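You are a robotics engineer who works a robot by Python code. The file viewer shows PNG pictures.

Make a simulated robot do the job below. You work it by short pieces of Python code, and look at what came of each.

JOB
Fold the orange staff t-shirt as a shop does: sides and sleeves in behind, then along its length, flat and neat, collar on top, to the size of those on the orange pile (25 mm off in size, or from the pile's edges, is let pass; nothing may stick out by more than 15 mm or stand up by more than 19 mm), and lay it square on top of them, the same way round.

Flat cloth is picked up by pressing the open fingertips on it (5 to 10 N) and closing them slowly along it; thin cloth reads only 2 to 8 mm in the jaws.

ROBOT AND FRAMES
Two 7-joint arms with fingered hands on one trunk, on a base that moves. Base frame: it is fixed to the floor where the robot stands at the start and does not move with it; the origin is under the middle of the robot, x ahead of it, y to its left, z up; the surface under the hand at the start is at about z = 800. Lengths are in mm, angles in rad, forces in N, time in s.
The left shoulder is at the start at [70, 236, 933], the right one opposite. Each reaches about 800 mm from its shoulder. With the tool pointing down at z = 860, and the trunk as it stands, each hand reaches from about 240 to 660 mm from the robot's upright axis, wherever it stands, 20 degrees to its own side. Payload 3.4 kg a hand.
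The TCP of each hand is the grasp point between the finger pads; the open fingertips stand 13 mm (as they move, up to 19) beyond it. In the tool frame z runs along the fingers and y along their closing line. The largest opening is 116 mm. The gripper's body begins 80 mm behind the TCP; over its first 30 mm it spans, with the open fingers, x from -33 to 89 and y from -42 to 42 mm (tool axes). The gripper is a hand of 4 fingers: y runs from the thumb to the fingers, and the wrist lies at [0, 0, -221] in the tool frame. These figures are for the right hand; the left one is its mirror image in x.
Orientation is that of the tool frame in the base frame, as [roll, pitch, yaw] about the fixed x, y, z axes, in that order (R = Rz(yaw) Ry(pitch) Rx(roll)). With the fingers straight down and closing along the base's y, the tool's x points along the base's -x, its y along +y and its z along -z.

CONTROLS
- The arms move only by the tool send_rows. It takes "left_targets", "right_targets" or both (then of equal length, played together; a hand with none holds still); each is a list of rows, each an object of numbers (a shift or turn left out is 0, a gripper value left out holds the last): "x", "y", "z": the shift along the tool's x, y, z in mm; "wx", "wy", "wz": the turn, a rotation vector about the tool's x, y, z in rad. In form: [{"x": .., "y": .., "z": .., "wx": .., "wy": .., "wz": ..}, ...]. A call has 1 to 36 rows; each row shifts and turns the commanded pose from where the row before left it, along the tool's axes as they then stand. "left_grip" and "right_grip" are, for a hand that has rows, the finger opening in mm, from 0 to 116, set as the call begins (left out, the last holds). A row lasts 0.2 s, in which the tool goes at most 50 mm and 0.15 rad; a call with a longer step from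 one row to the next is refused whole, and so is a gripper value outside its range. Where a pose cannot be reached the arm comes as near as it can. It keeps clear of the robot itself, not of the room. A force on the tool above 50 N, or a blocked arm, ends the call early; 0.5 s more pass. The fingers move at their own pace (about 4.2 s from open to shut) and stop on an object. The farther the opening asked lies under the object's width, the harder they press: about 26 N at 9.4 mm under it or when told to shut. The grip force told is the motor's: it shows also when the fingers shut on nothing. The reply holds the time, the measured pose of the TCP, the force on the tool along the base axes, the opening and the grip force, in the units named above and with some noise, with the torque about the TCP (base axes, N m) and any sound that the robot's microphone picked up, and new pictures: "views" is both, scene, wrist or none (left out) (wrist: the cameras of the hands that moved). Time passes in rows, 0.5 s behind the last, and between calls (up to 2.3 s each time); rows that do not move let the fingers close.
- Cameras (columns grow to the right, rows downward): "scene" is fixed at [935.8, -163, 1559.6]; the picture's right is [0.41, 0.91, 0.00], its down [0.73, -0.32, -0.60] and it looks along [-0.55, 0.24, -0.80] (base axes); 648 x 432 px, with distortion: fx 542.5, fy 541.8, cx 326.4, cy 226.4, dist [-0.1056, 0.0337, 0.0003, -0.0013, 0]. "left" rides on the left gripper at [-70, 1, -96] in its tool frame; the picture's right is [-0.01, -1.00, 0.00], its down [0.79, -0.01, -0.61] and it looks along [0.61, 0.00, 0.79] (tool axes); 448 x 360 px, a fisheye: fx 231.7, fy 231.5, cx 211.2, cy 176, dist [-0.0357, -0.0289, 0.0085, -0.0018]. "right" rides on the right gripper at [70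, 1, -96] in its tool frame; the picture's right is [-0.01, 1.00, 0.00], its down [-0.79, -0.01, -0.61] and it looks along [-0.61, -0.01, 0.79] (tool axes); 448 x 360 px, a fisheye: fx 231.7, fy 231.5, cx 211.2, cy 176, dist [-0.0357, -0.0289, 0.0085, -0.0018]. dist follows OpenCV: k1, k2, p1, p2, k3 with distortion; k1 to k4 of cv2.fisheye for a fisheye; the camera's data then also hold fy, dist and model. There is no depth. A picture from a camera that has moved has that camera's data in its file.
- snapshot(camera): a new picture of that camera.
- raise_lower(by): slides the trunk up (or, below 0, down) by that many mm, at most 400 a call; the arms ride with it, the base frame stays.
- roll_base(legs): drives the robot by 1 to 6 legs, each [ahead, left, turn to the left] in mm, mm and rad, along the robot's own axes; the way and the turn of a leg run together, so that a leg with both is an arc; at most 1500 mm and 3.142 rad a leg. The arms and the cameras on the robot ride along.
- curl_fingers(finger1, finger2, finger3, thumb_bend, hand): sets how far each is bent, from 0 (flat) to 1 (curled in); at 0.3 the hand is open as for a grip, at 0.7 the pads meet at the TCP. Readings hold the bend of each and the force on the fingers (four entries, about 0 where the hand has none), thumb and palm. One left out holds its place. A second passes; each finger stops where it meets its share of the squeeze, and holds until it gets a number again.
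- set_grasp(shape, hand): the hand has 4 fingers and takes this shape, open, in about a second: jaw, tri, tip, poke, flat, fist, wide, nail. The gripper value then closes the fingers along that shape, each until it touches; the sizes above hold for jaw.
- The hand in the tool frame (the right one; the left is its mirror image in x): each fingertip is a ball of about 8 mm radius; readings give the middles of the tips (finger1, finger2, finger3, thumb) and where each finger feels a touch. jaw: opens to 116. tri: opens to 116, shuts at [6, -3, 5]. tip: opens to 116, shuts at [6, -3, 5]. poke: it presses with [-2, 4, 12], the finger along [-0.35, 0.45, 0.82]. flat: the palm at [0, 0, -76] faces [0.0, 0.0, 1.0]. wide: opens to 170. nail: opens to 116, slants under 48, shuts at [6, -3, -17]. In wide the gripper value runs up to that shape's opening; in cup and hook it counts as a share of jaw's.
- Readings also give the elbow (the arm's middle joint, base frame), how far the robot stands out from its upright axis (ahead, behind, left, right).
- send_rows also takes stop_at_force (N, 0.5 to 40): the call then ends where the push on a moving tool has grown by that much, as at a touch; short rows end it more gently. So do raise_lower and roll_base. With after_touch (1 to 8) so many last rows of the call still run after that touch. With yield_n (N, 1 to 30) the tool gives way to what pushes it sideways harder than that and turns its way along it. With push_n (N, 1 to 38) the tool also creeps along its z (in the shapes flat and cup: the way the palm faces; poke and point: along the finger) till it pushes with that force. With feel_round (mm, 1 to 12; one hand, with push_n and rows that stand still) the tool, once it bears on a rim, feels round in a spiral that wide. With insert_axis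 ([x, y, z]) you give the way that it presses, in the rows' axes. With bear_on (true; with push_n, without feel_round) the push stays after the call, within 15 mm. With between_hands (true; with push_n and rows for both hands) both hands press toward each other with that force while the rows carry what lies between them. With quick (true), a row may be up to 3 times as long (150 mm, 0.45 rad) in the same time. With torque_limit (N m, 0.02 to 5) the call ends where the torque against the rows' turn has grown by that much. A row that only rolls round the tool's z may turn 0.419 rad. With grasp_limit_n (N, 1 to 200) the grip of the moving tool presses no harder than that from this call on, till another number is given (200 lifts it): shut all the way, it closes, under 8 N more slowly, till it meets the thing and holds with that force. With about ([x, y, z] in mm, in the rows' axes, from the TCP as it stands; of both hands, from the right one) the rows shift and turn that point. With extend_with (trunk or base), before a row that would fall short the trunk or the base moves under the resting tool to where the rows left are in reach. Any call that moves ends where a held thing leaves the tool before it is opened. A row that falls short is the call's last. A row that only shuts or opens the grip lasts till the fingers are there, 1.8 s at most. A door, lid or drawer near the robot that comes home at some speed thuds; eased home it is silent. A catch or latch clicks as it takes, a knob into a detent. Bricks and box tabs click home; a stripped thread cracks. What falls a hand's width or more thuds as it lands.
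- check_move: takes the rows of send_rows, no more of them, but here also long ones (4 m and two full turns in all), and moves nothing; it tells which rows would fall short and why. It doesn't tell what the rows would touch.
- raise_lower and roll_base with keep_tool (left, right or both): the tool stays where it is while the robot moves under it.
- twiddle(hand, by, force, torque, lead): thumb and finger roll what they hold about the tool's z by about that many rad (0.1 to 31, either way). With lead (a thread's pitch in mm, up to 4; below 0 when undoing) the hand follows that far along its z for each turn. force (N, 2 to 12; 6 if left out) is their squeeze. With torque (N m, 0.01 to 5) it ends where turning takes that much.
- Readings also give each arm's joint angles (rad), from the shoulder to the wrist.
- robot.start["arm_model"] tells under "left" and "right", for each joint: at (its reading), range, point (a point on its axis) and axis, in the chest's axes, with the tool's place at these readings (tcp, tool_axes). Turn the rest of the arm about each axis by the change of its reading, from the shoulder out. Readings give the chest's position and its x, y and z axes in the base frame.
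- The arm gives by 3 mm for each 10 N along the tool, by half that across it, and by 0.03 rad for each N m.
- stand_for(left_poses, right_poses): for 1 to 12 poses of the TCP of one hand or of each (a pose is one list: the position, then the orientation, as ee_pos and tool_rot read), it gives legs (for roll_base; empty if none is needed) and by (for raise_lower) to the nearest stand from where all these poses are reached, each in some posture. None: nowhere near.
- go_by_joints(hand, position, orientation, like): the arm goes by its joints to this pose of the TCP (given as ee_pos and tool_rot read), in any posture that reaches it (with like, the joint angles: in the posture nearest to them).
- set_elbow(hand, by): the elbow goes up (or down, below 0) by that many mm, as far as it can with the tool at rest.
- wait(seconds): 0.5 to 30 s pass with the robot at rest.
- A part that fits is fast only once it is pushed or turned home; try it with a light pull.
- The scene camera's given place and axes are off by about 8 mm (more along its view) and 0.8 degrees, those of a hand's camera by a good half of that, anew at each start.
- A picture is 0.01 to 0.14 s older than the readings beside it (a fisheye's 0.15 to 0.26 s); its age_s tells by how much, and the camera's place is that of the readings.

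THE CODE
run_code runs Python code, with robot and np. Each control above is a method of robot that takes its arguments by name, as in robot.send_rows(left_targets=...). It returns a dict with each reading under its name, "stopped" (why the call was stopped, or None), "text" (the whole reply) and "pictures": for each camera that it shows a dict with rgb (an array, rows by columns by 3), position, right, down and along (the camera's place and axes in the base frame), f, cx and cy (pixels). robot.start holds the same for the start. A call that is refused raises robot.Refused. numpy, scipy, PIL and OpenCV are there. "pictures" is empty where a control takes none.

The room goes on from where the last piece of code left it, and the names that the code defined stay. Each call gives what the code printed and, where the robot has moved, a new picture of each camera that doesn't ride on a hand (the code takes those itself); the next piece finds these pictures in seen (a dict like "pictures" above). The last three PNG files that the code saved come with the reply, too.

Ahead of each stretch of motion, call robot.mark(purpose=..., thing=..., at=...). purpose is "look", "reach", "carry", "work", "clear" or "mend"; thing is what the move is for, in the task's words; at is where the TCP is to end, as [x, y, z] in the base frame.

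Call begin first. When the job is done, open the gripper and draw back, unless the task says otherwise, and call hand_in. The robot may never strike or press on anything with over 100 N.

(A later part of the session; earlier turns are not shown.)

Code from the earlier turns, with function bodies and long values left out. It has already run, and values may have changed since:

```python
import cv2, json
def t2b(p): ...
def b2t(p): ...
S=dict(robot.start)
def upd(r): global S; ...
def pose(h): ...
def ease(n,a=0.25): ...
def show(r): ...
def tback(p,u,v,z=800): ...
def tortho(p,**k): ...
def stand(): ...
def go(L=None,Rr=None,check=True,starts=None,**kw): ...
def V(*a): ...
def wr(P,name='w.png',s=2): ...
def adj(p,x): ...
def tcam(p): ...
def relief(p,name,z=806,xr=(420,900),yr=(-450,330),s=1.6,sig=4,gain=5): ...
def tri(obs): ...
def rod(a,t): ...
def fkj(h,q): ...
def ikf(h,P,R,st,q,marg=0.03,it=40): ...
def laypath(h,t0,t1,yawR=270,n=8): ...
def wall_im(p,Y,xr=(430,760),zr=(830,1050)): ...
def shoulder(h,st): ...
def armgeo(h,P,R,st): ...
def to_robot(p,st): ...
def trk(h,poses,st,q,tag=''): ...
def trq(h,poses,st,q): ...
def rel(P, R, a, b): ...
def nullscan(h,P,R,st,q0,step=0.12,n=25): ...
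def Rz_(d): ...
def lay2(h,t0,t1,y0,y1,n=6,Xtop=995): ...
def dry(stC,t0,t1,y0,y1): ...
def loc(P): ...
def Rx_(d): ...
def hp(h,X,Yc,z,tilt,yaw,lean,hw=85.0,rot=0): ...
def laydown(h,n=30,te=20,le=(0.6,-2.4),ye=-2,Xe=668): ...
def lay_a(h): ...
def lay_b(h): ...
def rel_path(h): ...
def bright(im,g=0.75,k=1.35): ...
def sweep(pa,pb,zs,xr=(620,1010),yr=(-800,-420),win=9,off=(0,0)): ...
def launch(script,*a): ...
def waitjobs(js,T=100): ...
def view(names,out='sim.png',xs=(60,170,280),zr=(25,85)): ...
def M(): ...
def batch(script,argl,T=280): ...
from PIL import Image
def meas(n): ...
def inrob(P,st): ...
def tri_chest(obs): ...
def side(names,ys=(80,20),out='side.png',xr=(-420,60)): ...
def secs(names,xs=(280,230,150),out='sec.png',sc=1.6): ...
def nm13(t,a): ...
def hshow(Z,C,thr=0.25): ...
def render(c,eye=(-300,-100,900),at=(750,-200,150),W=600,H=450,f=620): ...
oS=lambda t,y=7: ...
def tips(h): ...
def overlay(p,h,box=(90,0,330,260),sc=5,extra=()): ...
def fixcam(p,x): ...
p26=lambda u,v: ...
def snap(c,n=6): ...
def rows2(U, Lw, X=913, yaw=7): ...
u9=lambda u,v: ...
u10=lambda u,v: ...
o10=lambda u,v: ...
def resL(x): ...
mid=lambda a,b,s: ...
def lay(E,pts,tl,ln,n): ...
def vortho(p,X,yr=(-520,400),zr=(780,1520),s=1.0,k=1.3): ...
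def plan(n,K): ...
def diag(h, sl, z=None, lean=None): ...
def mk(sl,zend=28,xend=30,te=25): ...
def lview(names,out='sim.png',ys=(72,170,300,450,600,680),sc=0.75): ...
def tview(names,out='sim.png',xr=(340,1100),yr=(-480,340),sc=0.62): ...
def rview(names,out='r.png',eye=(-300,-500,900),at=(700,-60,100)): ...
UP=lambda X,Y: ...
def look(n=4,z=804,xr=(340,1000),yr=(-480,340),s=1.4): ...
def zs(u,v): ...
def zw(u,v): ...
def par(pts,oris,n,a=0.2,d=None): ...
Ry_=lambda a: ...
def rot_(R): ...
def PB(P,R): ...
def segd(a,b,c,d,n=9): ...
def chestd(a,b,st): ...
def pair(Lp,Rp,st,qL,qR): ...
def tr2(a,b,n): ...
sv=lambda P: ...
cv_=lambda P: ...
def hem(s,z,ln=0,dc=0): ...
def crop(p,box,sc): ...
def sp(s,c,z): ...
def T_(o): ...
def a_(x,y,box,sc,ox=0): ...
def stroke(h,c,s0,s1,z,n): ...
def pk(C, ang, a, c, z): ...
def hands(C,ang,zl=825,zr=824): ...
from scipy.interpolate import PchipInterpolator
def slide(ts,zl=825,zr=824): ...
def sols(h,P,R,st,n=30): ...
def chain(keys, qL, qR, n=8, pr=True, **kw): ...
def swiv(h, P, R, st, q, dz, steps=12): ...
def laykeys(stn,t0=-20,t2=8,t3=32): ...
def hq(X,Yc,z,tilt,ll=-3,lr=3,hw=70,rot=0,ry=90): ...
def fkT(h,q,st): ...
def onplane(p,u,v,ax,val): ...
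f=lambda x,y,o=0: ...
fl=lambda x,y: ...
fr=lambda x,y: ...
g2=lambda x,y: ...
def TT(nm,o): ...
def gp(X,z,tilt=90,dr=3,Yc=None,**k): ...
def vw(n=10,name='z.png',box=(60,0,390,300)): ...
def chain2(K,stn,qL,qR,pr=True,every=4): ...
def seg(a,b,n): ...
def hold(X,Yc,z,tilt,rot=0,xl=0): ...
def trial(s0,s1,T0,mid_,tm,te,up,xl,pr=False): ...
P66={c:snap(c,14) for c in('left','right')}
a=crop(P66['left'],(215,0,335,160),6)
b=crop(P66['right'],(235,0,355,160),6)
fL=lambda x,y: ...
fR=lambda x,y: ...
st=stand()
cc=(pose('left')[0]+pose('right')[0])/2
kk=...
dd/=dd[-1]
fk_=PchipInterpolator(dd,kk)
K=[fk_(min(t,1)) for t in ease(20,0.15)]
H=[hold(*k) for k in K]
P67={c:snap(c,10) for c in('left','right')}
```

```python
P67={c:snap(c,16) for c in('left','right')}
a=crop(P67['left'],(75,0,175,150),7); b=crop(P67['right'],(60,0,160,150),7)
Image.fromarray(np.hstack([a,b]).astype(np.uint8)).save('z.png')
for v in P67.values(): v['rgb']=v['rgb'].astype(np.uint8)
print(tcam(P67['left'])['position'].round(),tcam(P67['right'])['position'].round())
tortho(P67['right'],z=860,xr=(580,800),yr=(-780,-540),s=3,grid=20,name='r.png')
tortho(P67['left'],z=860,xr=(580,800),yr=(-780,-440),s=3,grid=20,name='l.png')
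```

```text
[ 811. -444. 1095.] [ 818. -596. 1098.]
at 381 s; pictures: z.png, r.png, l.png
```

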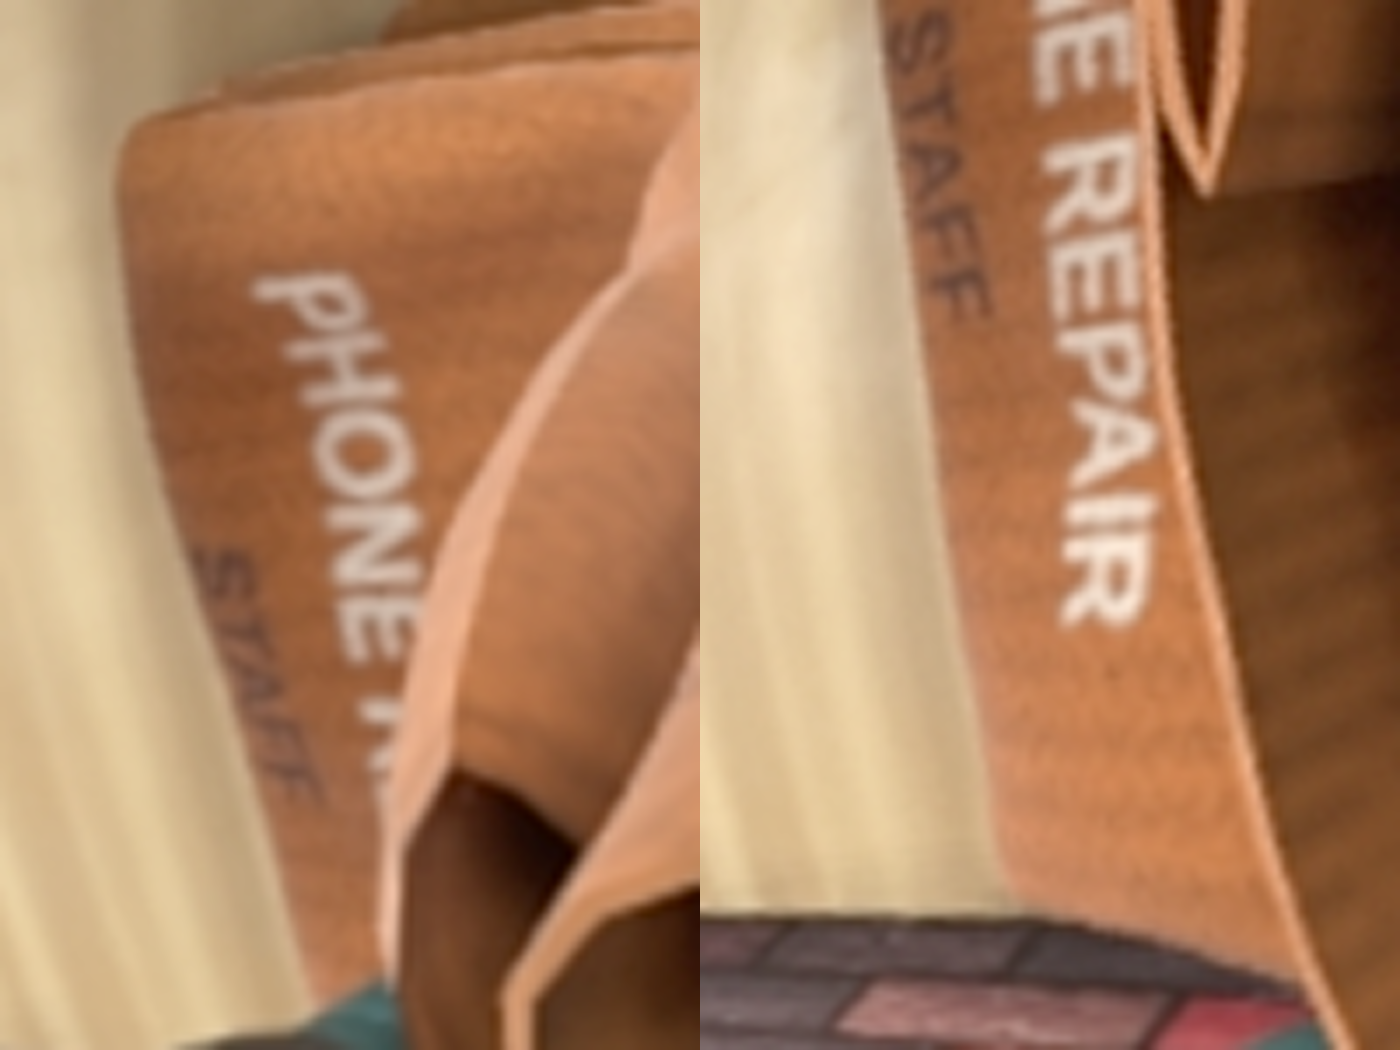

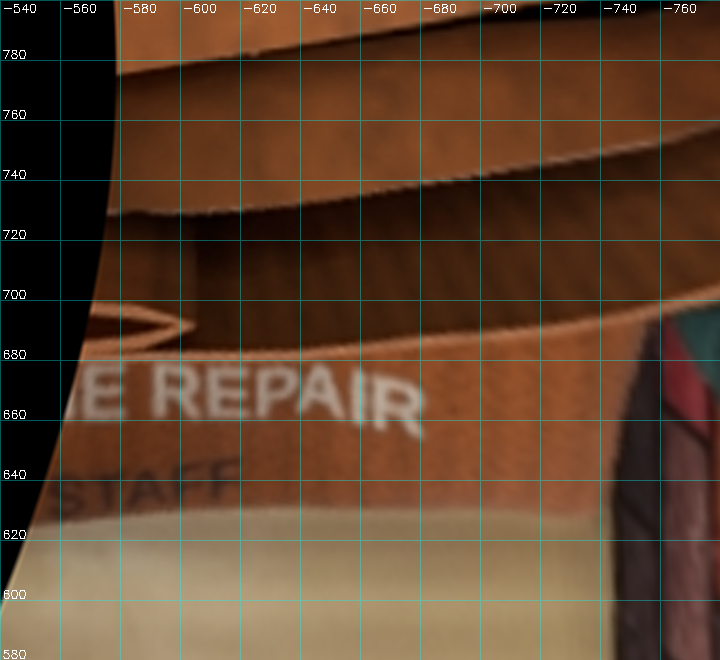

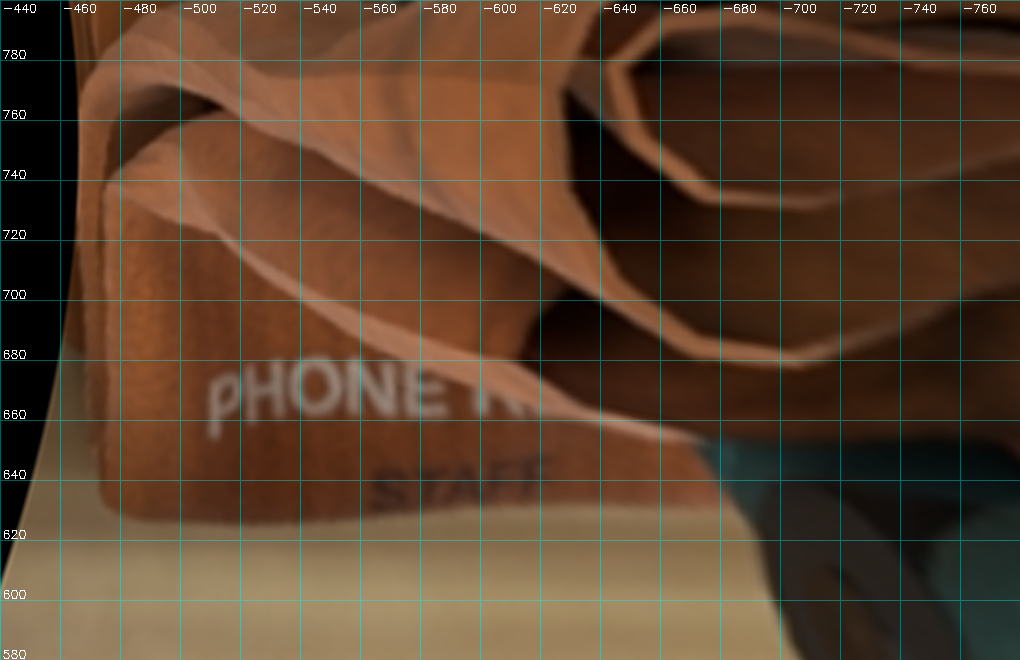

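```python
st=stand(); cc=(pose('left')[0]+pose('right')[0])/2; print(cc)
kk=np.array([[*cc,-9,1],[845,-605,994,-4,1.3],[881,-604,952,1,1.5],[909,-603,904,6,1.5],[919,-602.5,876,9,1.5]])
dd=np.r_[0,np.cumsum(np.linalg.norm(np.diff(kk[:,:3],axis=0),axis=1))]; dd/=dd[-1]
fk_=PchipInterpolator(dd,kk); K=[fk_(min(t,1)) for t in ease(16,0.2)]
chain2(K,st,np.array(S['left_joint angles']),np.array(S['right_joint angles']),every=8)
H=[hold(*k) for k in K]
r=go([h[0] for h in H],[h[1] for h in H])
P68={c:snap(c,12) for c in('left','right')}
for v in P68.values(): v['rgb']=v['rgb'].astype(np.uint8)
wr(P68,'w.png',2)
tortho(P68['left'],z=855,xr=(580,1040),yr=(-800,-420),s=2,grid=25,name='l.png')
tortho(P68['right'],z=855,xr=(580,1040),yr=(-800,-420),s=2,grid=25,name='r.png')
print(tcam(P68['left'])['position'].round(),tcam(P68['right'])['position'].round(),tips('left').round(),tips('right').round())
```

```text
[ 800.50614626 -606.05901924 1008.        ]
[876, -604, 959, 0, 1] e 0 0 arm 141 ch 105 [ 1.49 -0.06 -1.49  0.88  1.51 -1.36 -1.8 ] [ 1.76  0.33 -2.09  0.87  1.95 -1.35  0.04] [ 769. -197. 1176.] [ 577. -653. 1232.]
[919, -602, 876, 9, 2] e 0 0 arm 141 ch 98 [ 1.37 -0.12 -1.61  0.7   1.38 -1.15 -1.89] [ 1.55  0.22 -2.08  0.64  1.93 -1.1  -0.02] [ 754. -211. 1142.] [ 595. -628. 1176.]
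stopped: None t 385.1
left T [ 917.7 -531.8  879. ] z_t [ 0.15 -0.22 -0.96] y_t [-0.99 -0.03 -0.15] F [ 1.3 -0.6  1.8] w 0.0 gf 11.7 elb [ 748. -210. 1143.] q [1.377, -0.143, -1.599, 0.674, 1.374, -1.155, -1.901]
right T [ 922.1 -671.5  875. ] z_t [ 0.16 -0.05 -0.99] y_t [0.99 0.03 0.16] F [-1.2 -1.3  2.7] w 0.0 gf 26.0 elb [ 592. -627. 1177.] q [1.557, 0.236, -2.065, 0.661, 1.908, -1.1, -0.023]
base T [ 377.4 -245.8] -22.1 chest z 1194.6 out [720.0, 260.0, 300.0, 350.0]
[ 902. -441.  963.] [ 907. -592.  969.] [[ 907. -515.  867.]
 [ 908. -552.  876.]
 [ 924. -552.  879.]
 [ 925. -514.  870.]] [[ 933. -653.  870.]
 [ 932. -691.  872.]
 [ 916. -692.  868.]
 [ 915. -653.  867.]]
at 386 s; pictures: scene, w.png, l.png, r.png
```

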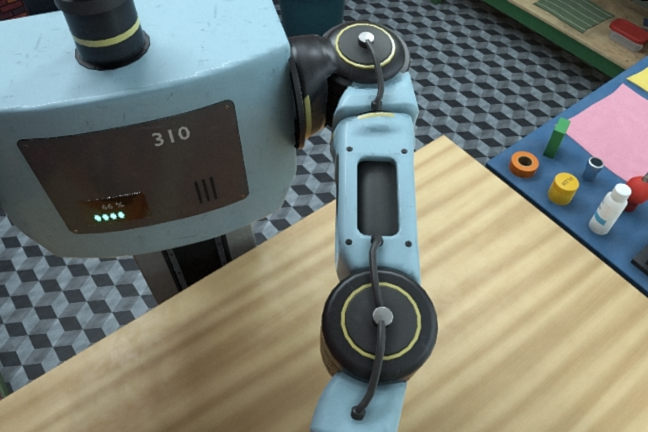

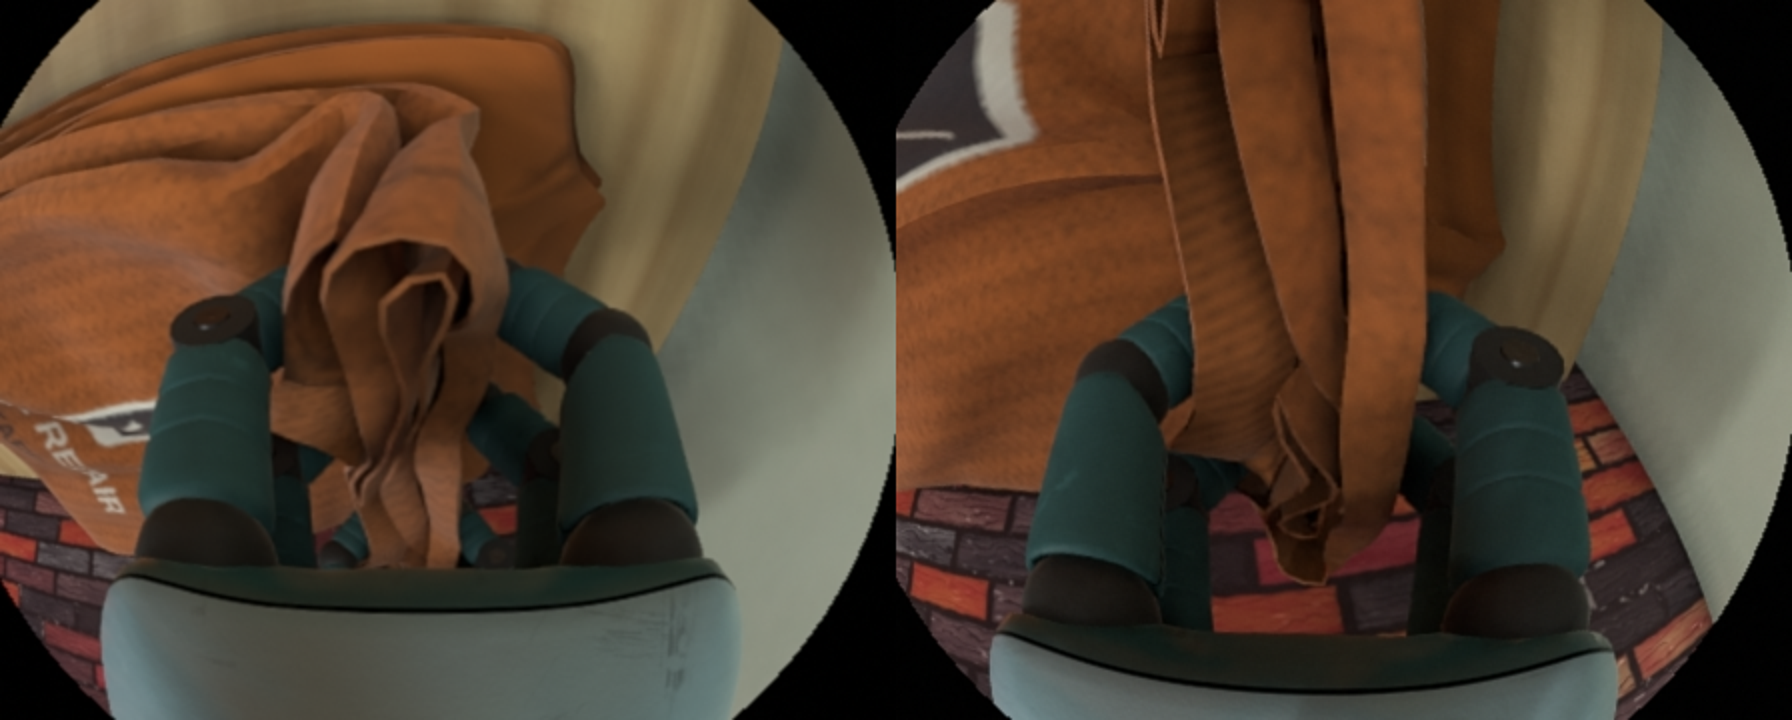

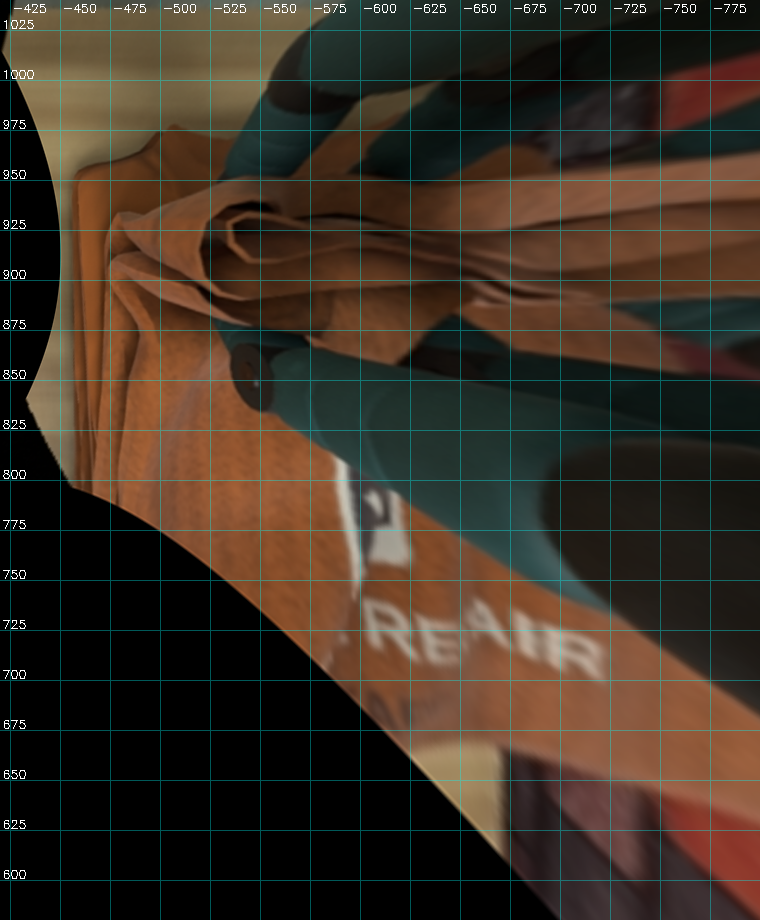

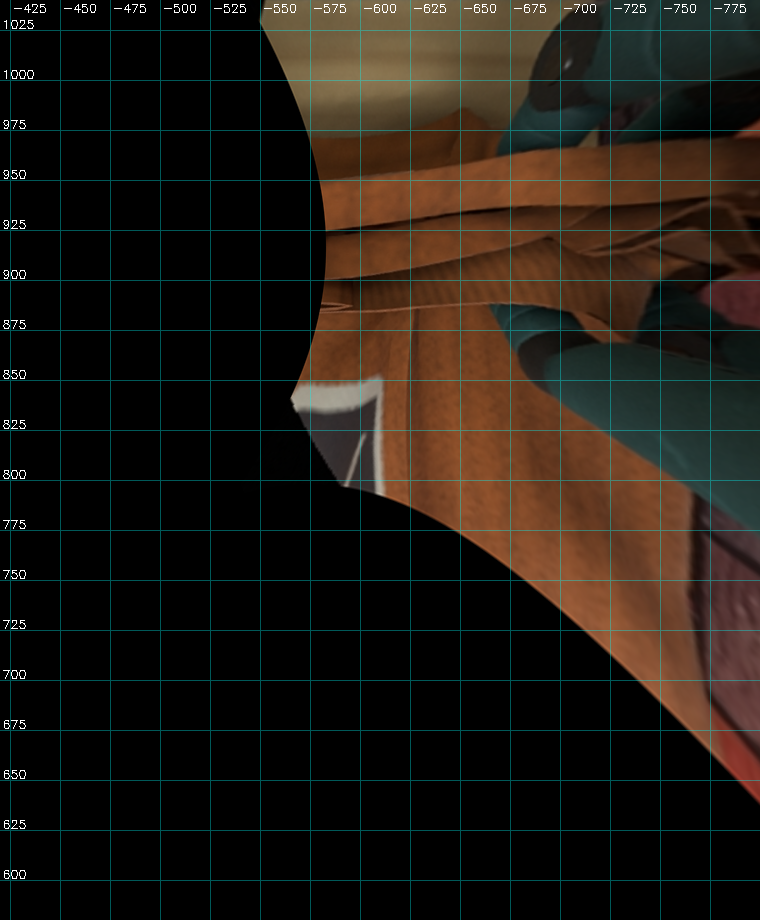

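```python
st=stand(); cc=(pose('left')[0]+pose('right')[0])/2
kk=np.array([[*cc,9,1.5],[899,-603,903,3,1.5],[864,-604,948,-8,1.5]])
fk_=PchipInterpolator([0,0.4,1],kk); K=[fk_(min(t,1)) for t in ease(8,0.25)]
H=[hold(*k) for k in K]
robot.mark(purpose='mend',thing='orange staff t-shirt',at=t2b(H[-1][1][0]).tolist())
r=go([h[0] for h in H],[h[1] for h in H])
P69={c:snap(c,14) for c in('left','right')}
for v in P69.values(): v['rgb']=v['rgb'].astype(np.uint8)
wr(P69,'w.png',2)
tortho(P69['left'],z=860,xr=(580,1040),yr=(-800,-420),s=2,grid=25,name='l.png')
tortho(P69['right'],z=860,xr=(580,1040),yr=(-800,-420),s=2,grid=25,name='r.png')
print(tcam(P69['left'])['position'].round(),tcam(P69['right'])['position'].round())
```

```text
stopped: None t 388.6
left T [ 862.1 -534.3  949.5] z_t [-0.13 -0.23 -0.96] y_t [-0.99 -0.03  0.14] F [ 0.8  0.1 -0.3] w 0.0 gf 11.5 elb [ 757. -204. 1169.] q [1.459, -0.108, -1.454, 0.738, 1.607, -1.396, -1.89]
right T [ 865.3 -674.8  944.5] z_t [-0.13 -0.06 -0.99] y_t [ 0.99  0.02 -0.14] F [-0.3 -0.  -0.2] w 0.0 gf 26.2 elb [ 591. -628. 1212.] q [1.681, 0.241, -2.051, 0.675, 1.932, -1.511, -0.035]
base T [ 377.4 -245.8] -22.1 chest z 1195.0 out [680.0, 260.0, 290.0, 350.0]
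[ 871. -442. 1034.] [ 879. -594. 1038.]
at 389 s; pictures: scene, w.png, l.png, r.png
```

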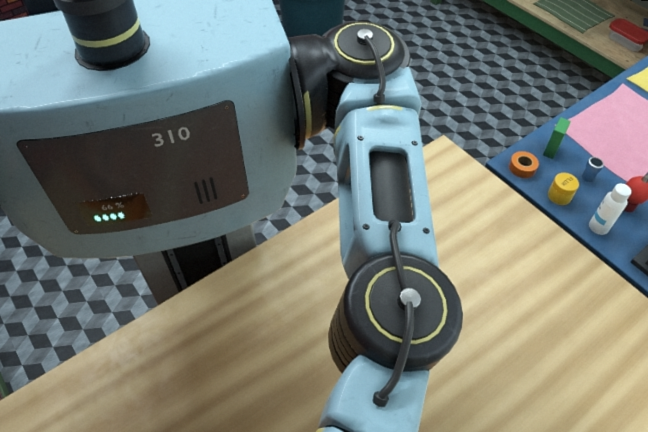

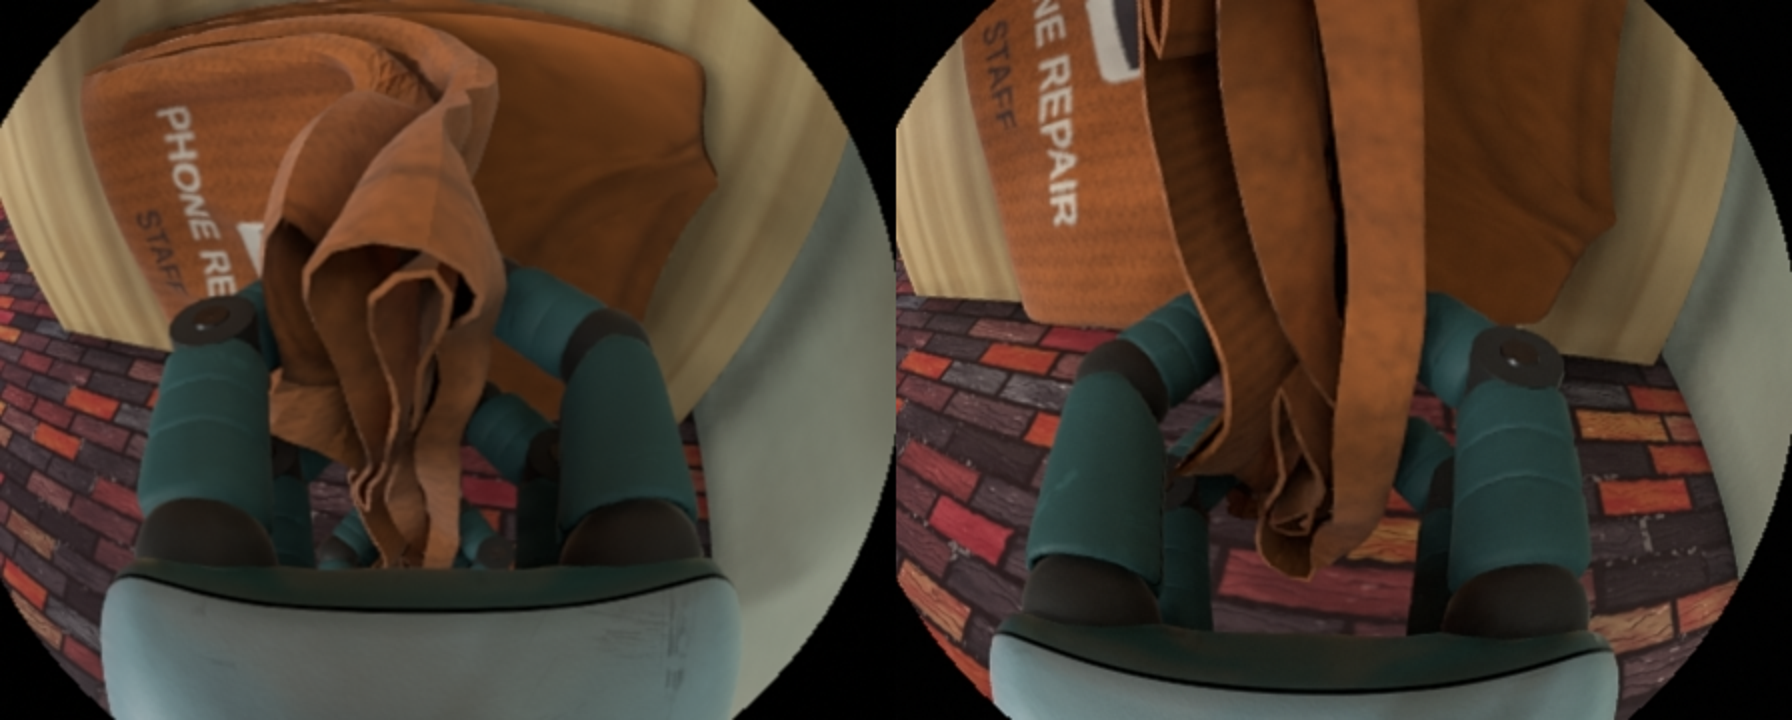

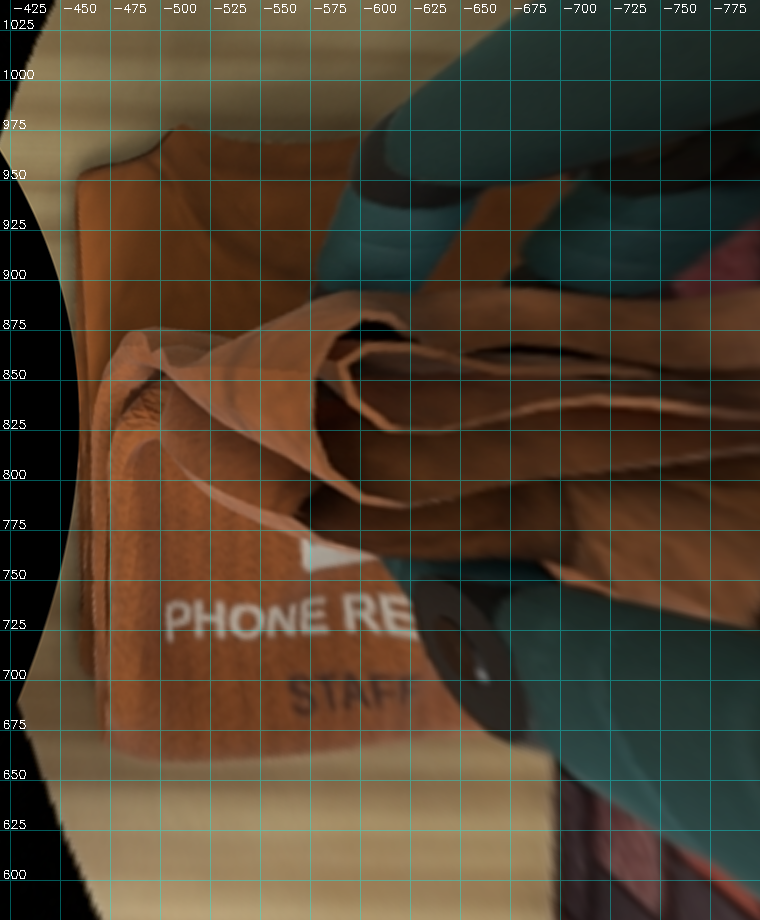

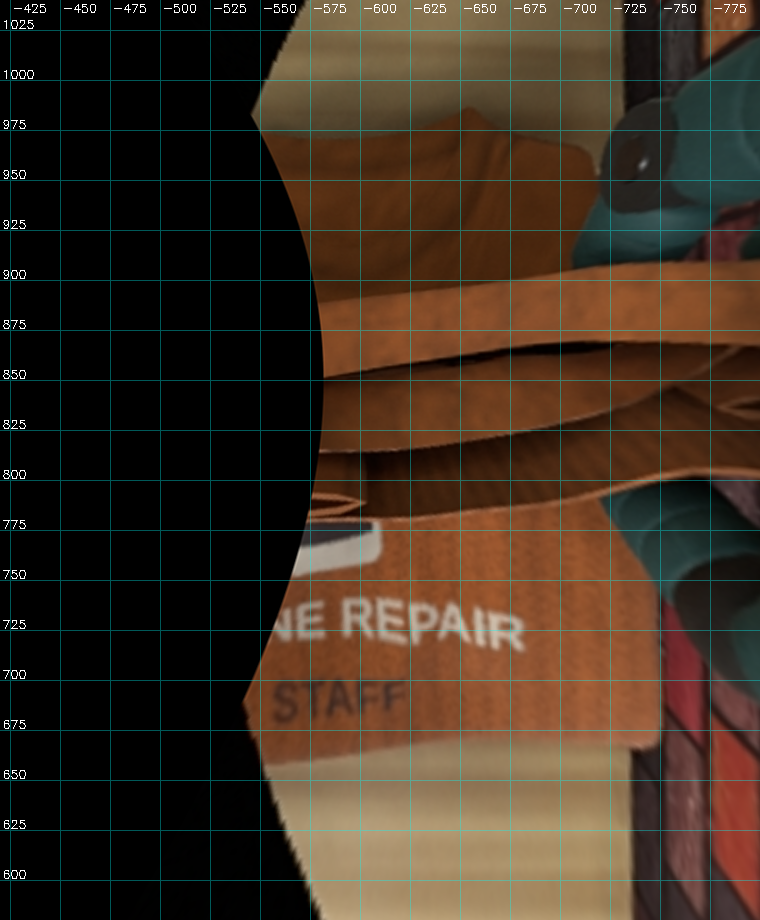

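```python
P69={c:snap(c,20) for c in('left','right')}
a=crop(P69['left'],(30,0,140,170),7); b=crop(P69['right'],(20,0,130,170),7)
Image.fromarray(np.hstack([a,b]).astype(np.uint8)).save('z.png')
for v in P69.values(): v['rgb']=v['rgb'].astype(np.uint8)
def ncc(pa,pb,X,Y,zs,w=(14,16),s=2):
    out=[]
    for z in zs:
        A=tortho(pa,z=z,xr=(X-w[0],X+w[0]),yr=(Y-w[1],Y+w[1]),s=s,grid=0).astype(np.float32).sum(2)
        B=tortho(pb,z=z,xr=(X-w[0]-6,X+w[0]+6),yr=(Y-w[1],Y+w[1]),s=s,grid=0).astype(np.float32).sum(2)
        m=cv2.matchTemplate(B,A,cv2.TM_CCOEFF_NORMED); out.append((round(float(m.max()),2),z,float(m.argmax()/s-6)))
    return max(out)
for X,Y in[(735,-575),(738,-600),(700,-575),(702,-600),(765,-575)]: print(X,Y,ncc(P69['left'],P69['right'],X,Y,range(850,890)))
print('pile, far view',[ncc(P66['left'],P66['right'],X,Y,range(825,865),w=(20,24),s=1) for X,Y in[(745,-600),(745,-670),(770,-600),(850,-600)]])
print('half way',[ncc(P67['left'],P67['right'],X,Y,range(850,895)) for X,Y in[(680,-570),(648,-585),(650,-605)]])
```

```text
735 -575 (0.85, 862, 2.5)
738 -600 (0.92, 862, 2.0)
700 -575 (0.96, 884, 5.0)
702 -600 (0.94, 888, 5.0)
765 -575 (0.61, 862, 1.0)
pile, far view [(0.99, 852, -2.0), (1.0, 853, -2.0), (1.0, 851, -2.0), (0.99, 858, -2.0)]
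half way [(0.22, 871, 1.5), (0.99, 870, 1.5), (0.98, 884, 1.5)]
at 389 s; pictures: z.png
```

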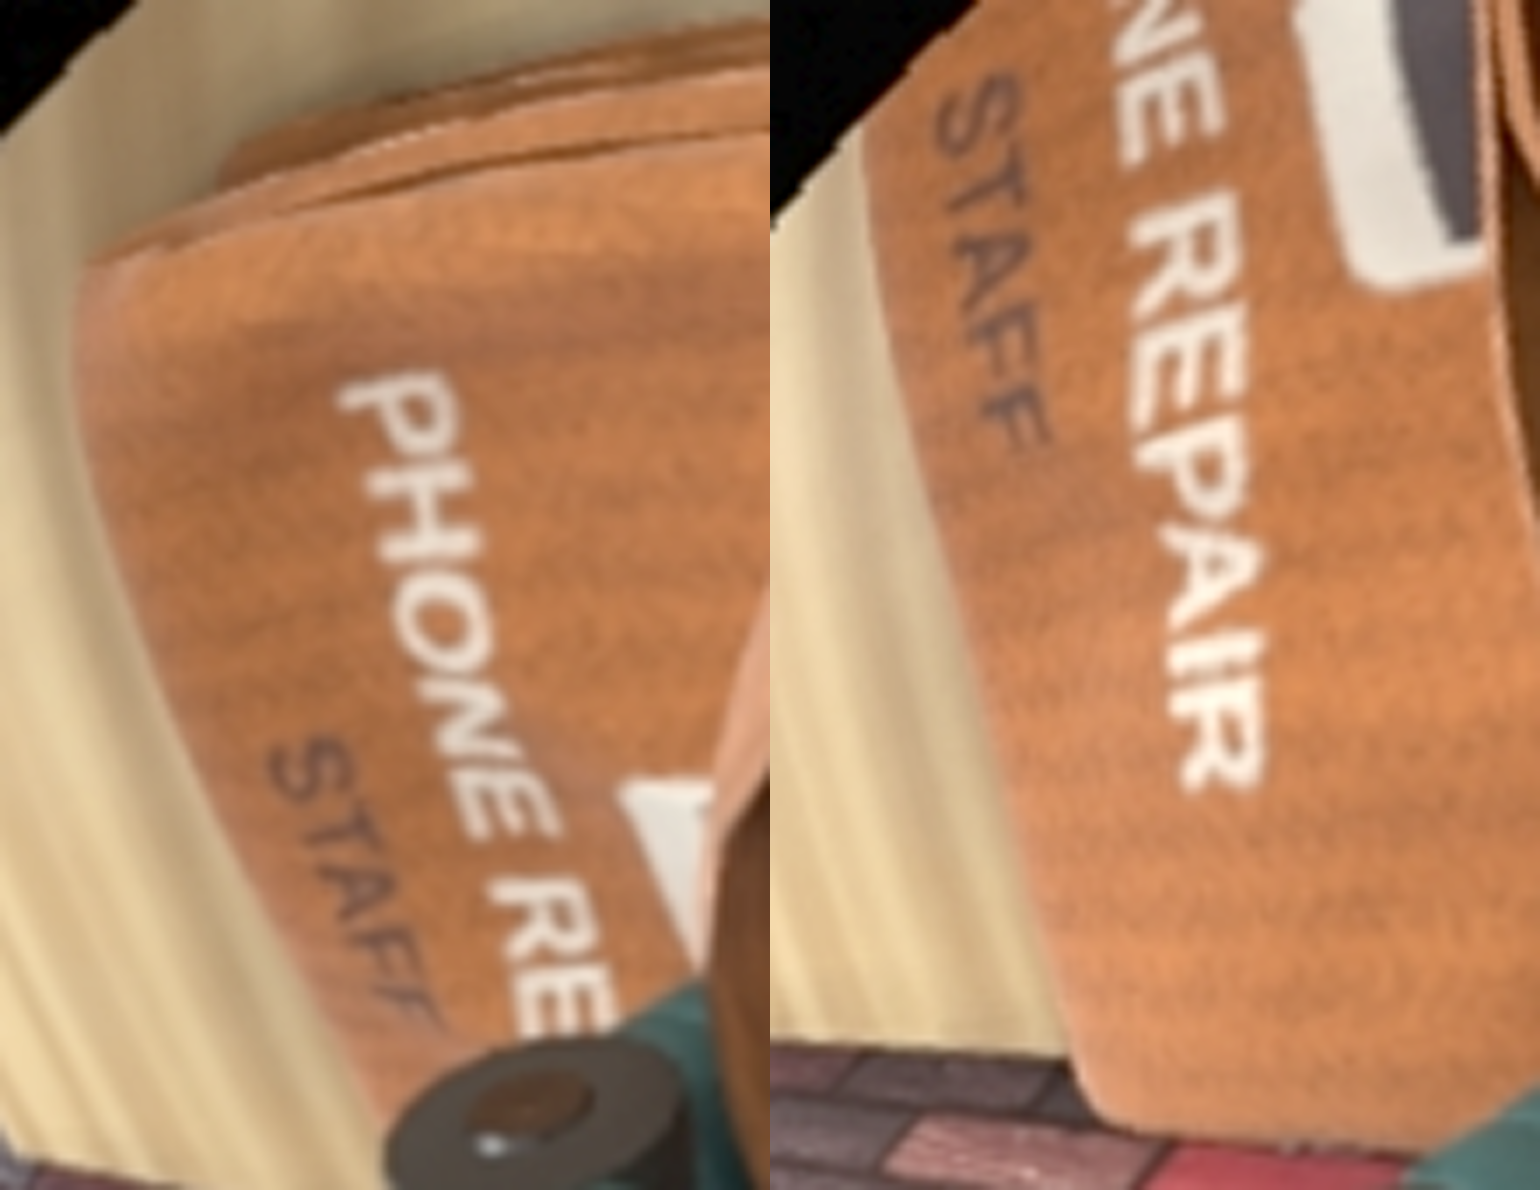

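```python
fL=lambda x,y:(30+x/7-0.43,y/7-0.43); fR=lambda x,y:(20+(x-770)/7-0.43,y/7-0.43)
for nm,a,b in[('S',(310,765),(975,110)),('A',(362,885),(992,262)),('F2',(400,1005),(1015,420)),('E',(510,812),(1170,130)),('R',(545,915),(1185,250))]:
    TT(nm,[(P69['left'],*fL(*a)),(P69['right'],*fR(*b))])
for nm,(x,y),zs in[('pile low corner',(222,175),(806,812)),('hem-half corner',(90,262),(845,855,865)),('top corner',(75,330),(850,860,870))]:
    print(nm,[tback(P69['left'],*fL(x,y),z).round() for z in zs])
print([tback(P69['right'],*fR(1095,1110),z).round() for z in(850,860,870)])
# same corner seen from the earlier, lower pose
print(tback(P68['left'],50,275,860).round(),tback(P68['left'],10,232,860).round(),tback(P68['left'],10,232,870).round())
```

```text
S [ 701.2 -563.5  869.7] [1.3, 1.3]
A [ 701.7 -589.7  867.9] [1.3, 1.3]
F2 [ 702.1 -615.7  868.4] [0.1, 0.1]
E [ 731.6 -579.   859.9] [1.1, 1.1]
R [ 734.6 -598.1  862.1] [0.8, 0.8]
pile low corner [array([ 652., -471.,  806.]), array([ 657., -470.,  812.])]
hem-half corner [array([ 654., -474.,  845.]), array([ 665., -472.,  855.]), array([ 677., -470.,  865.])]
top corner [array([ 652., -484.,  850.]), array([ 664., -482.,  860.]), array([ 676., -480.,  870.])]
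[array([ 656., -756.,  850.]), array([ 668., -747.,  860.]), array([ 679., -739.,  870.])]
[ 627. -817.  860.] [ 672. -642.  860.] [ 694. -623.  870.]
at 389 s; pictures: none, as the robot has not moved
```

```python
cc=(pose('left')[0]+pose('right')[0])/2
kk=np.array([[*cc,-8,1.5],[894,-602.5,908,2,1.5],[915,-601.5,878,8,1.5]])
fk_=PchipInterpolator([0,0.58,1],kk); K=[fk_(min(t,1)) for t in ease(9,0.25)]
H=[hold(*k) for k in K]
robot.mark(purpose='carry',thing='orange staff t-shirt',at=t2b(H[-1][1][0]).tolist())
r=go([h[0] for h in H],[h[1] for h in H])
print(tips('left').round(),tips('right').round(),S['left_bend'],S['right_bend'])
robot.mark(purpose='clear',thing='orange staff t-shirt',at=t2b(H[-1][1][0]).tolist())
r=upd(robot.curl_fingers(finger3=0.25,thumb_bend=0.25,hand='left')); print(r['stopped'])
r=upd(robot.curl_fingers(finger1=0.25,finger2=0.25,hand='right')); show(r)
print(tips('left').round(),tips('right').round(),S['left_bend'],S['right_bend'])
P70={c:snap(c,12) for c in('left','right')}
for v in P70.values(): v['rgb']=v['rgb'].astype(np.uint8)
wr(P70,'w.png',2)
```

```text
stopped: None t 390.8
left T [ 912.  -530.7  880.6] z_t [ 0.13 -0.22 -0.97] y_t [-0.99 -0.02 -0.13] F [ 0.6 -0.6  1.4] w 0.0 gf 11.6 elb [ 751. -207. 1143.] q [1.379, -0.127, -1.588, 0.703, 1.388, -1.171, -1.899]
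right T [ 916.  -671.5  876.7] z_t [ 0.14 -0.05 -0.99] y_t [0.99 0.03 0.14] F [-0.8 -0.   2.2] w 0.0 gf 25.5 elb [ 591. -630. 1181.] q [1.571, 0.246, -2.077, 0.688, 1.913, -1.119, -0.009]
base T [ 377.4 -245.8] -22.1 chest z 1194.4 out [710.0, 260.0, 290.0, 350.0]
[[ 899. -514.  869.]
 [ 902. -551.  877.]
 [ 918. -551.  880.]
 [ 919. -513.  873.]] [[ 927. -653.  871.]
 [ 926. -691.  874.]
 [ 909. -692.  870.]
 [ 909. -653.  869.]] [0.66, 0.67, 0.7, 0.7] [0.68, 0.69, 0.69, 0.7]
None
stopped: None t 393.7
left T [ 911.9 -531.   880.3] z_t [ 0.13 -0.22 -0.97] y_t [-0.99 -0.02 -0.13] F [0.1 0.1 0.4] w 45.0 gf 0.1 elb [ 751. -207. 1143.] q [1.379, -0.126, -1.588, 0.705, 1.388, -1.171, -1.897]
right T [ 916.  -671.6  875.9] z_t [ 0.14 -0.06 -0.99] y_t [0.99 0.03 0.13] F [-0.9 -0.5 -0.1] w 31.9 gf 0.1 elb [ 590. -629. 1181.] q [1.571, 0.248, -2.079, 0.693, 1.911, -1.115, -0.003]
base T [ 377.4 -245.8] -22.1 chest z 1194.4 out [740.0, 260.0, 290.0, 350.0]
[[ 923. -511.  883.]
 [ 926. -548.  893.]
 [ 983. -548.  891.]
 [ 983. -511.  882.]] [[ 981. -651.  878.]
 [ 985. -688.  881.]
 [ 945. -688.  906.]
 [ 935. -651.  888.]] [0.81, 0.82, 0.25, 0.26] [0.31, 0.27, 0.95, 0.8]
at 394 s; pictures: scene, w.png
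```

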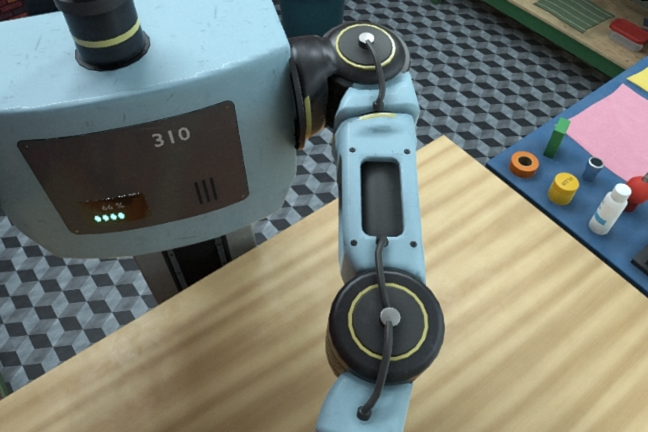

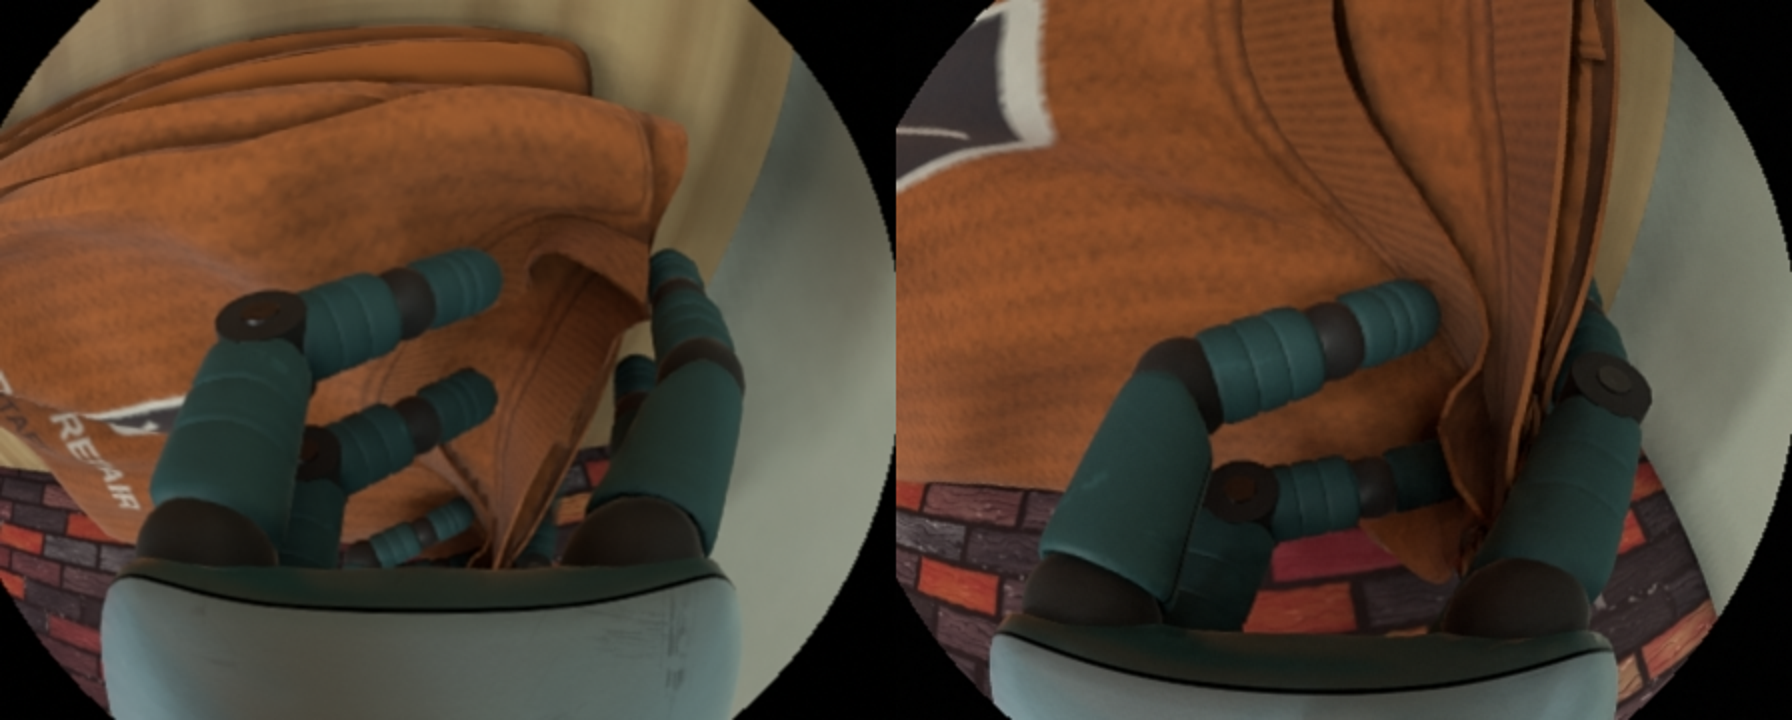

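```python
st=stand(); cc=(pose('left')[0]+pose('right')[0])/2
K=[np.array([*cc,8,1.5])+(np.array([962,-600.5,873,16,1.5])-np.array([*cc,8,1.5]))*t for t in ease(7,0.25)]
chain2(K,st,np.array(S['left_joint angles']),np.array(S['right_joint angles']),every=7)
H=[hold(*k) for k in K]
robot.mark(purpose='clear',thing='orange staff t-shirt',at=t2b(H[-1][1][0]).tolist())
r=go([h[0] for h in H],[h[1] for h in H])
print(tips('left').round(),tips('right').round(),S['left_bend'],S['right_bend'])
P71={c:snap(c,12) for c in('left','right')}
for v in P71.values(): v['rgb']=v['rgb'].astype(np.uint8)
wr(P71,'w.png',2)
```

```text
[962, -600, 873, 16, 2] e 0 2 arm 141 ch 91 [ 1.37 -0.2  -1.63  0.51  1.32 -1.07 -1.98] [ 1.42  0.01 -1.99  0.2   1.96 -1.05 -0.23] [ 742. -227. 1140.] [ 615. -571. 1142.]
NOT SENT: right hand would fall short: row 6 (row 6: the arm is stretched; short by 7.0 mm and 0.017 rad; the last pose is in reach with the trunk moved by -50.0 mm; with extend_with the robot looks for a place from which the rows are in reach)
left fingertips at the last pose, as now bent (base frame): [[1060.0, -275.0, 880.0], [1070.0, -311.0, 889.0], [1125.0, -298.0, 896.0], [1118.0, -262.0, 888.0]]
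right fingertips at the last pose, as now bent (base frame): [[1155.0, -397.0, 886.0], [1165.0, -433.0, 889.0], [1122.0, -443.0, 905.0], [1105.0, -409.0, 886.0]]
[[ 923. -511.  883.]
 [ 926. -548.  893.]
 [ 983. -548.  891.]
 [ 983. -511.  882.]] [[ 981. -651.  878.]
 [ 985. -688.  881.]
 [ 945. -688.  906.]
 [ 935. -651.  888.]] [0.81, 0.82, 0.25, 0.26] [0.31, 0.27, 0.95, 0.8]
at 394 s; pictures: scene, w.png
```

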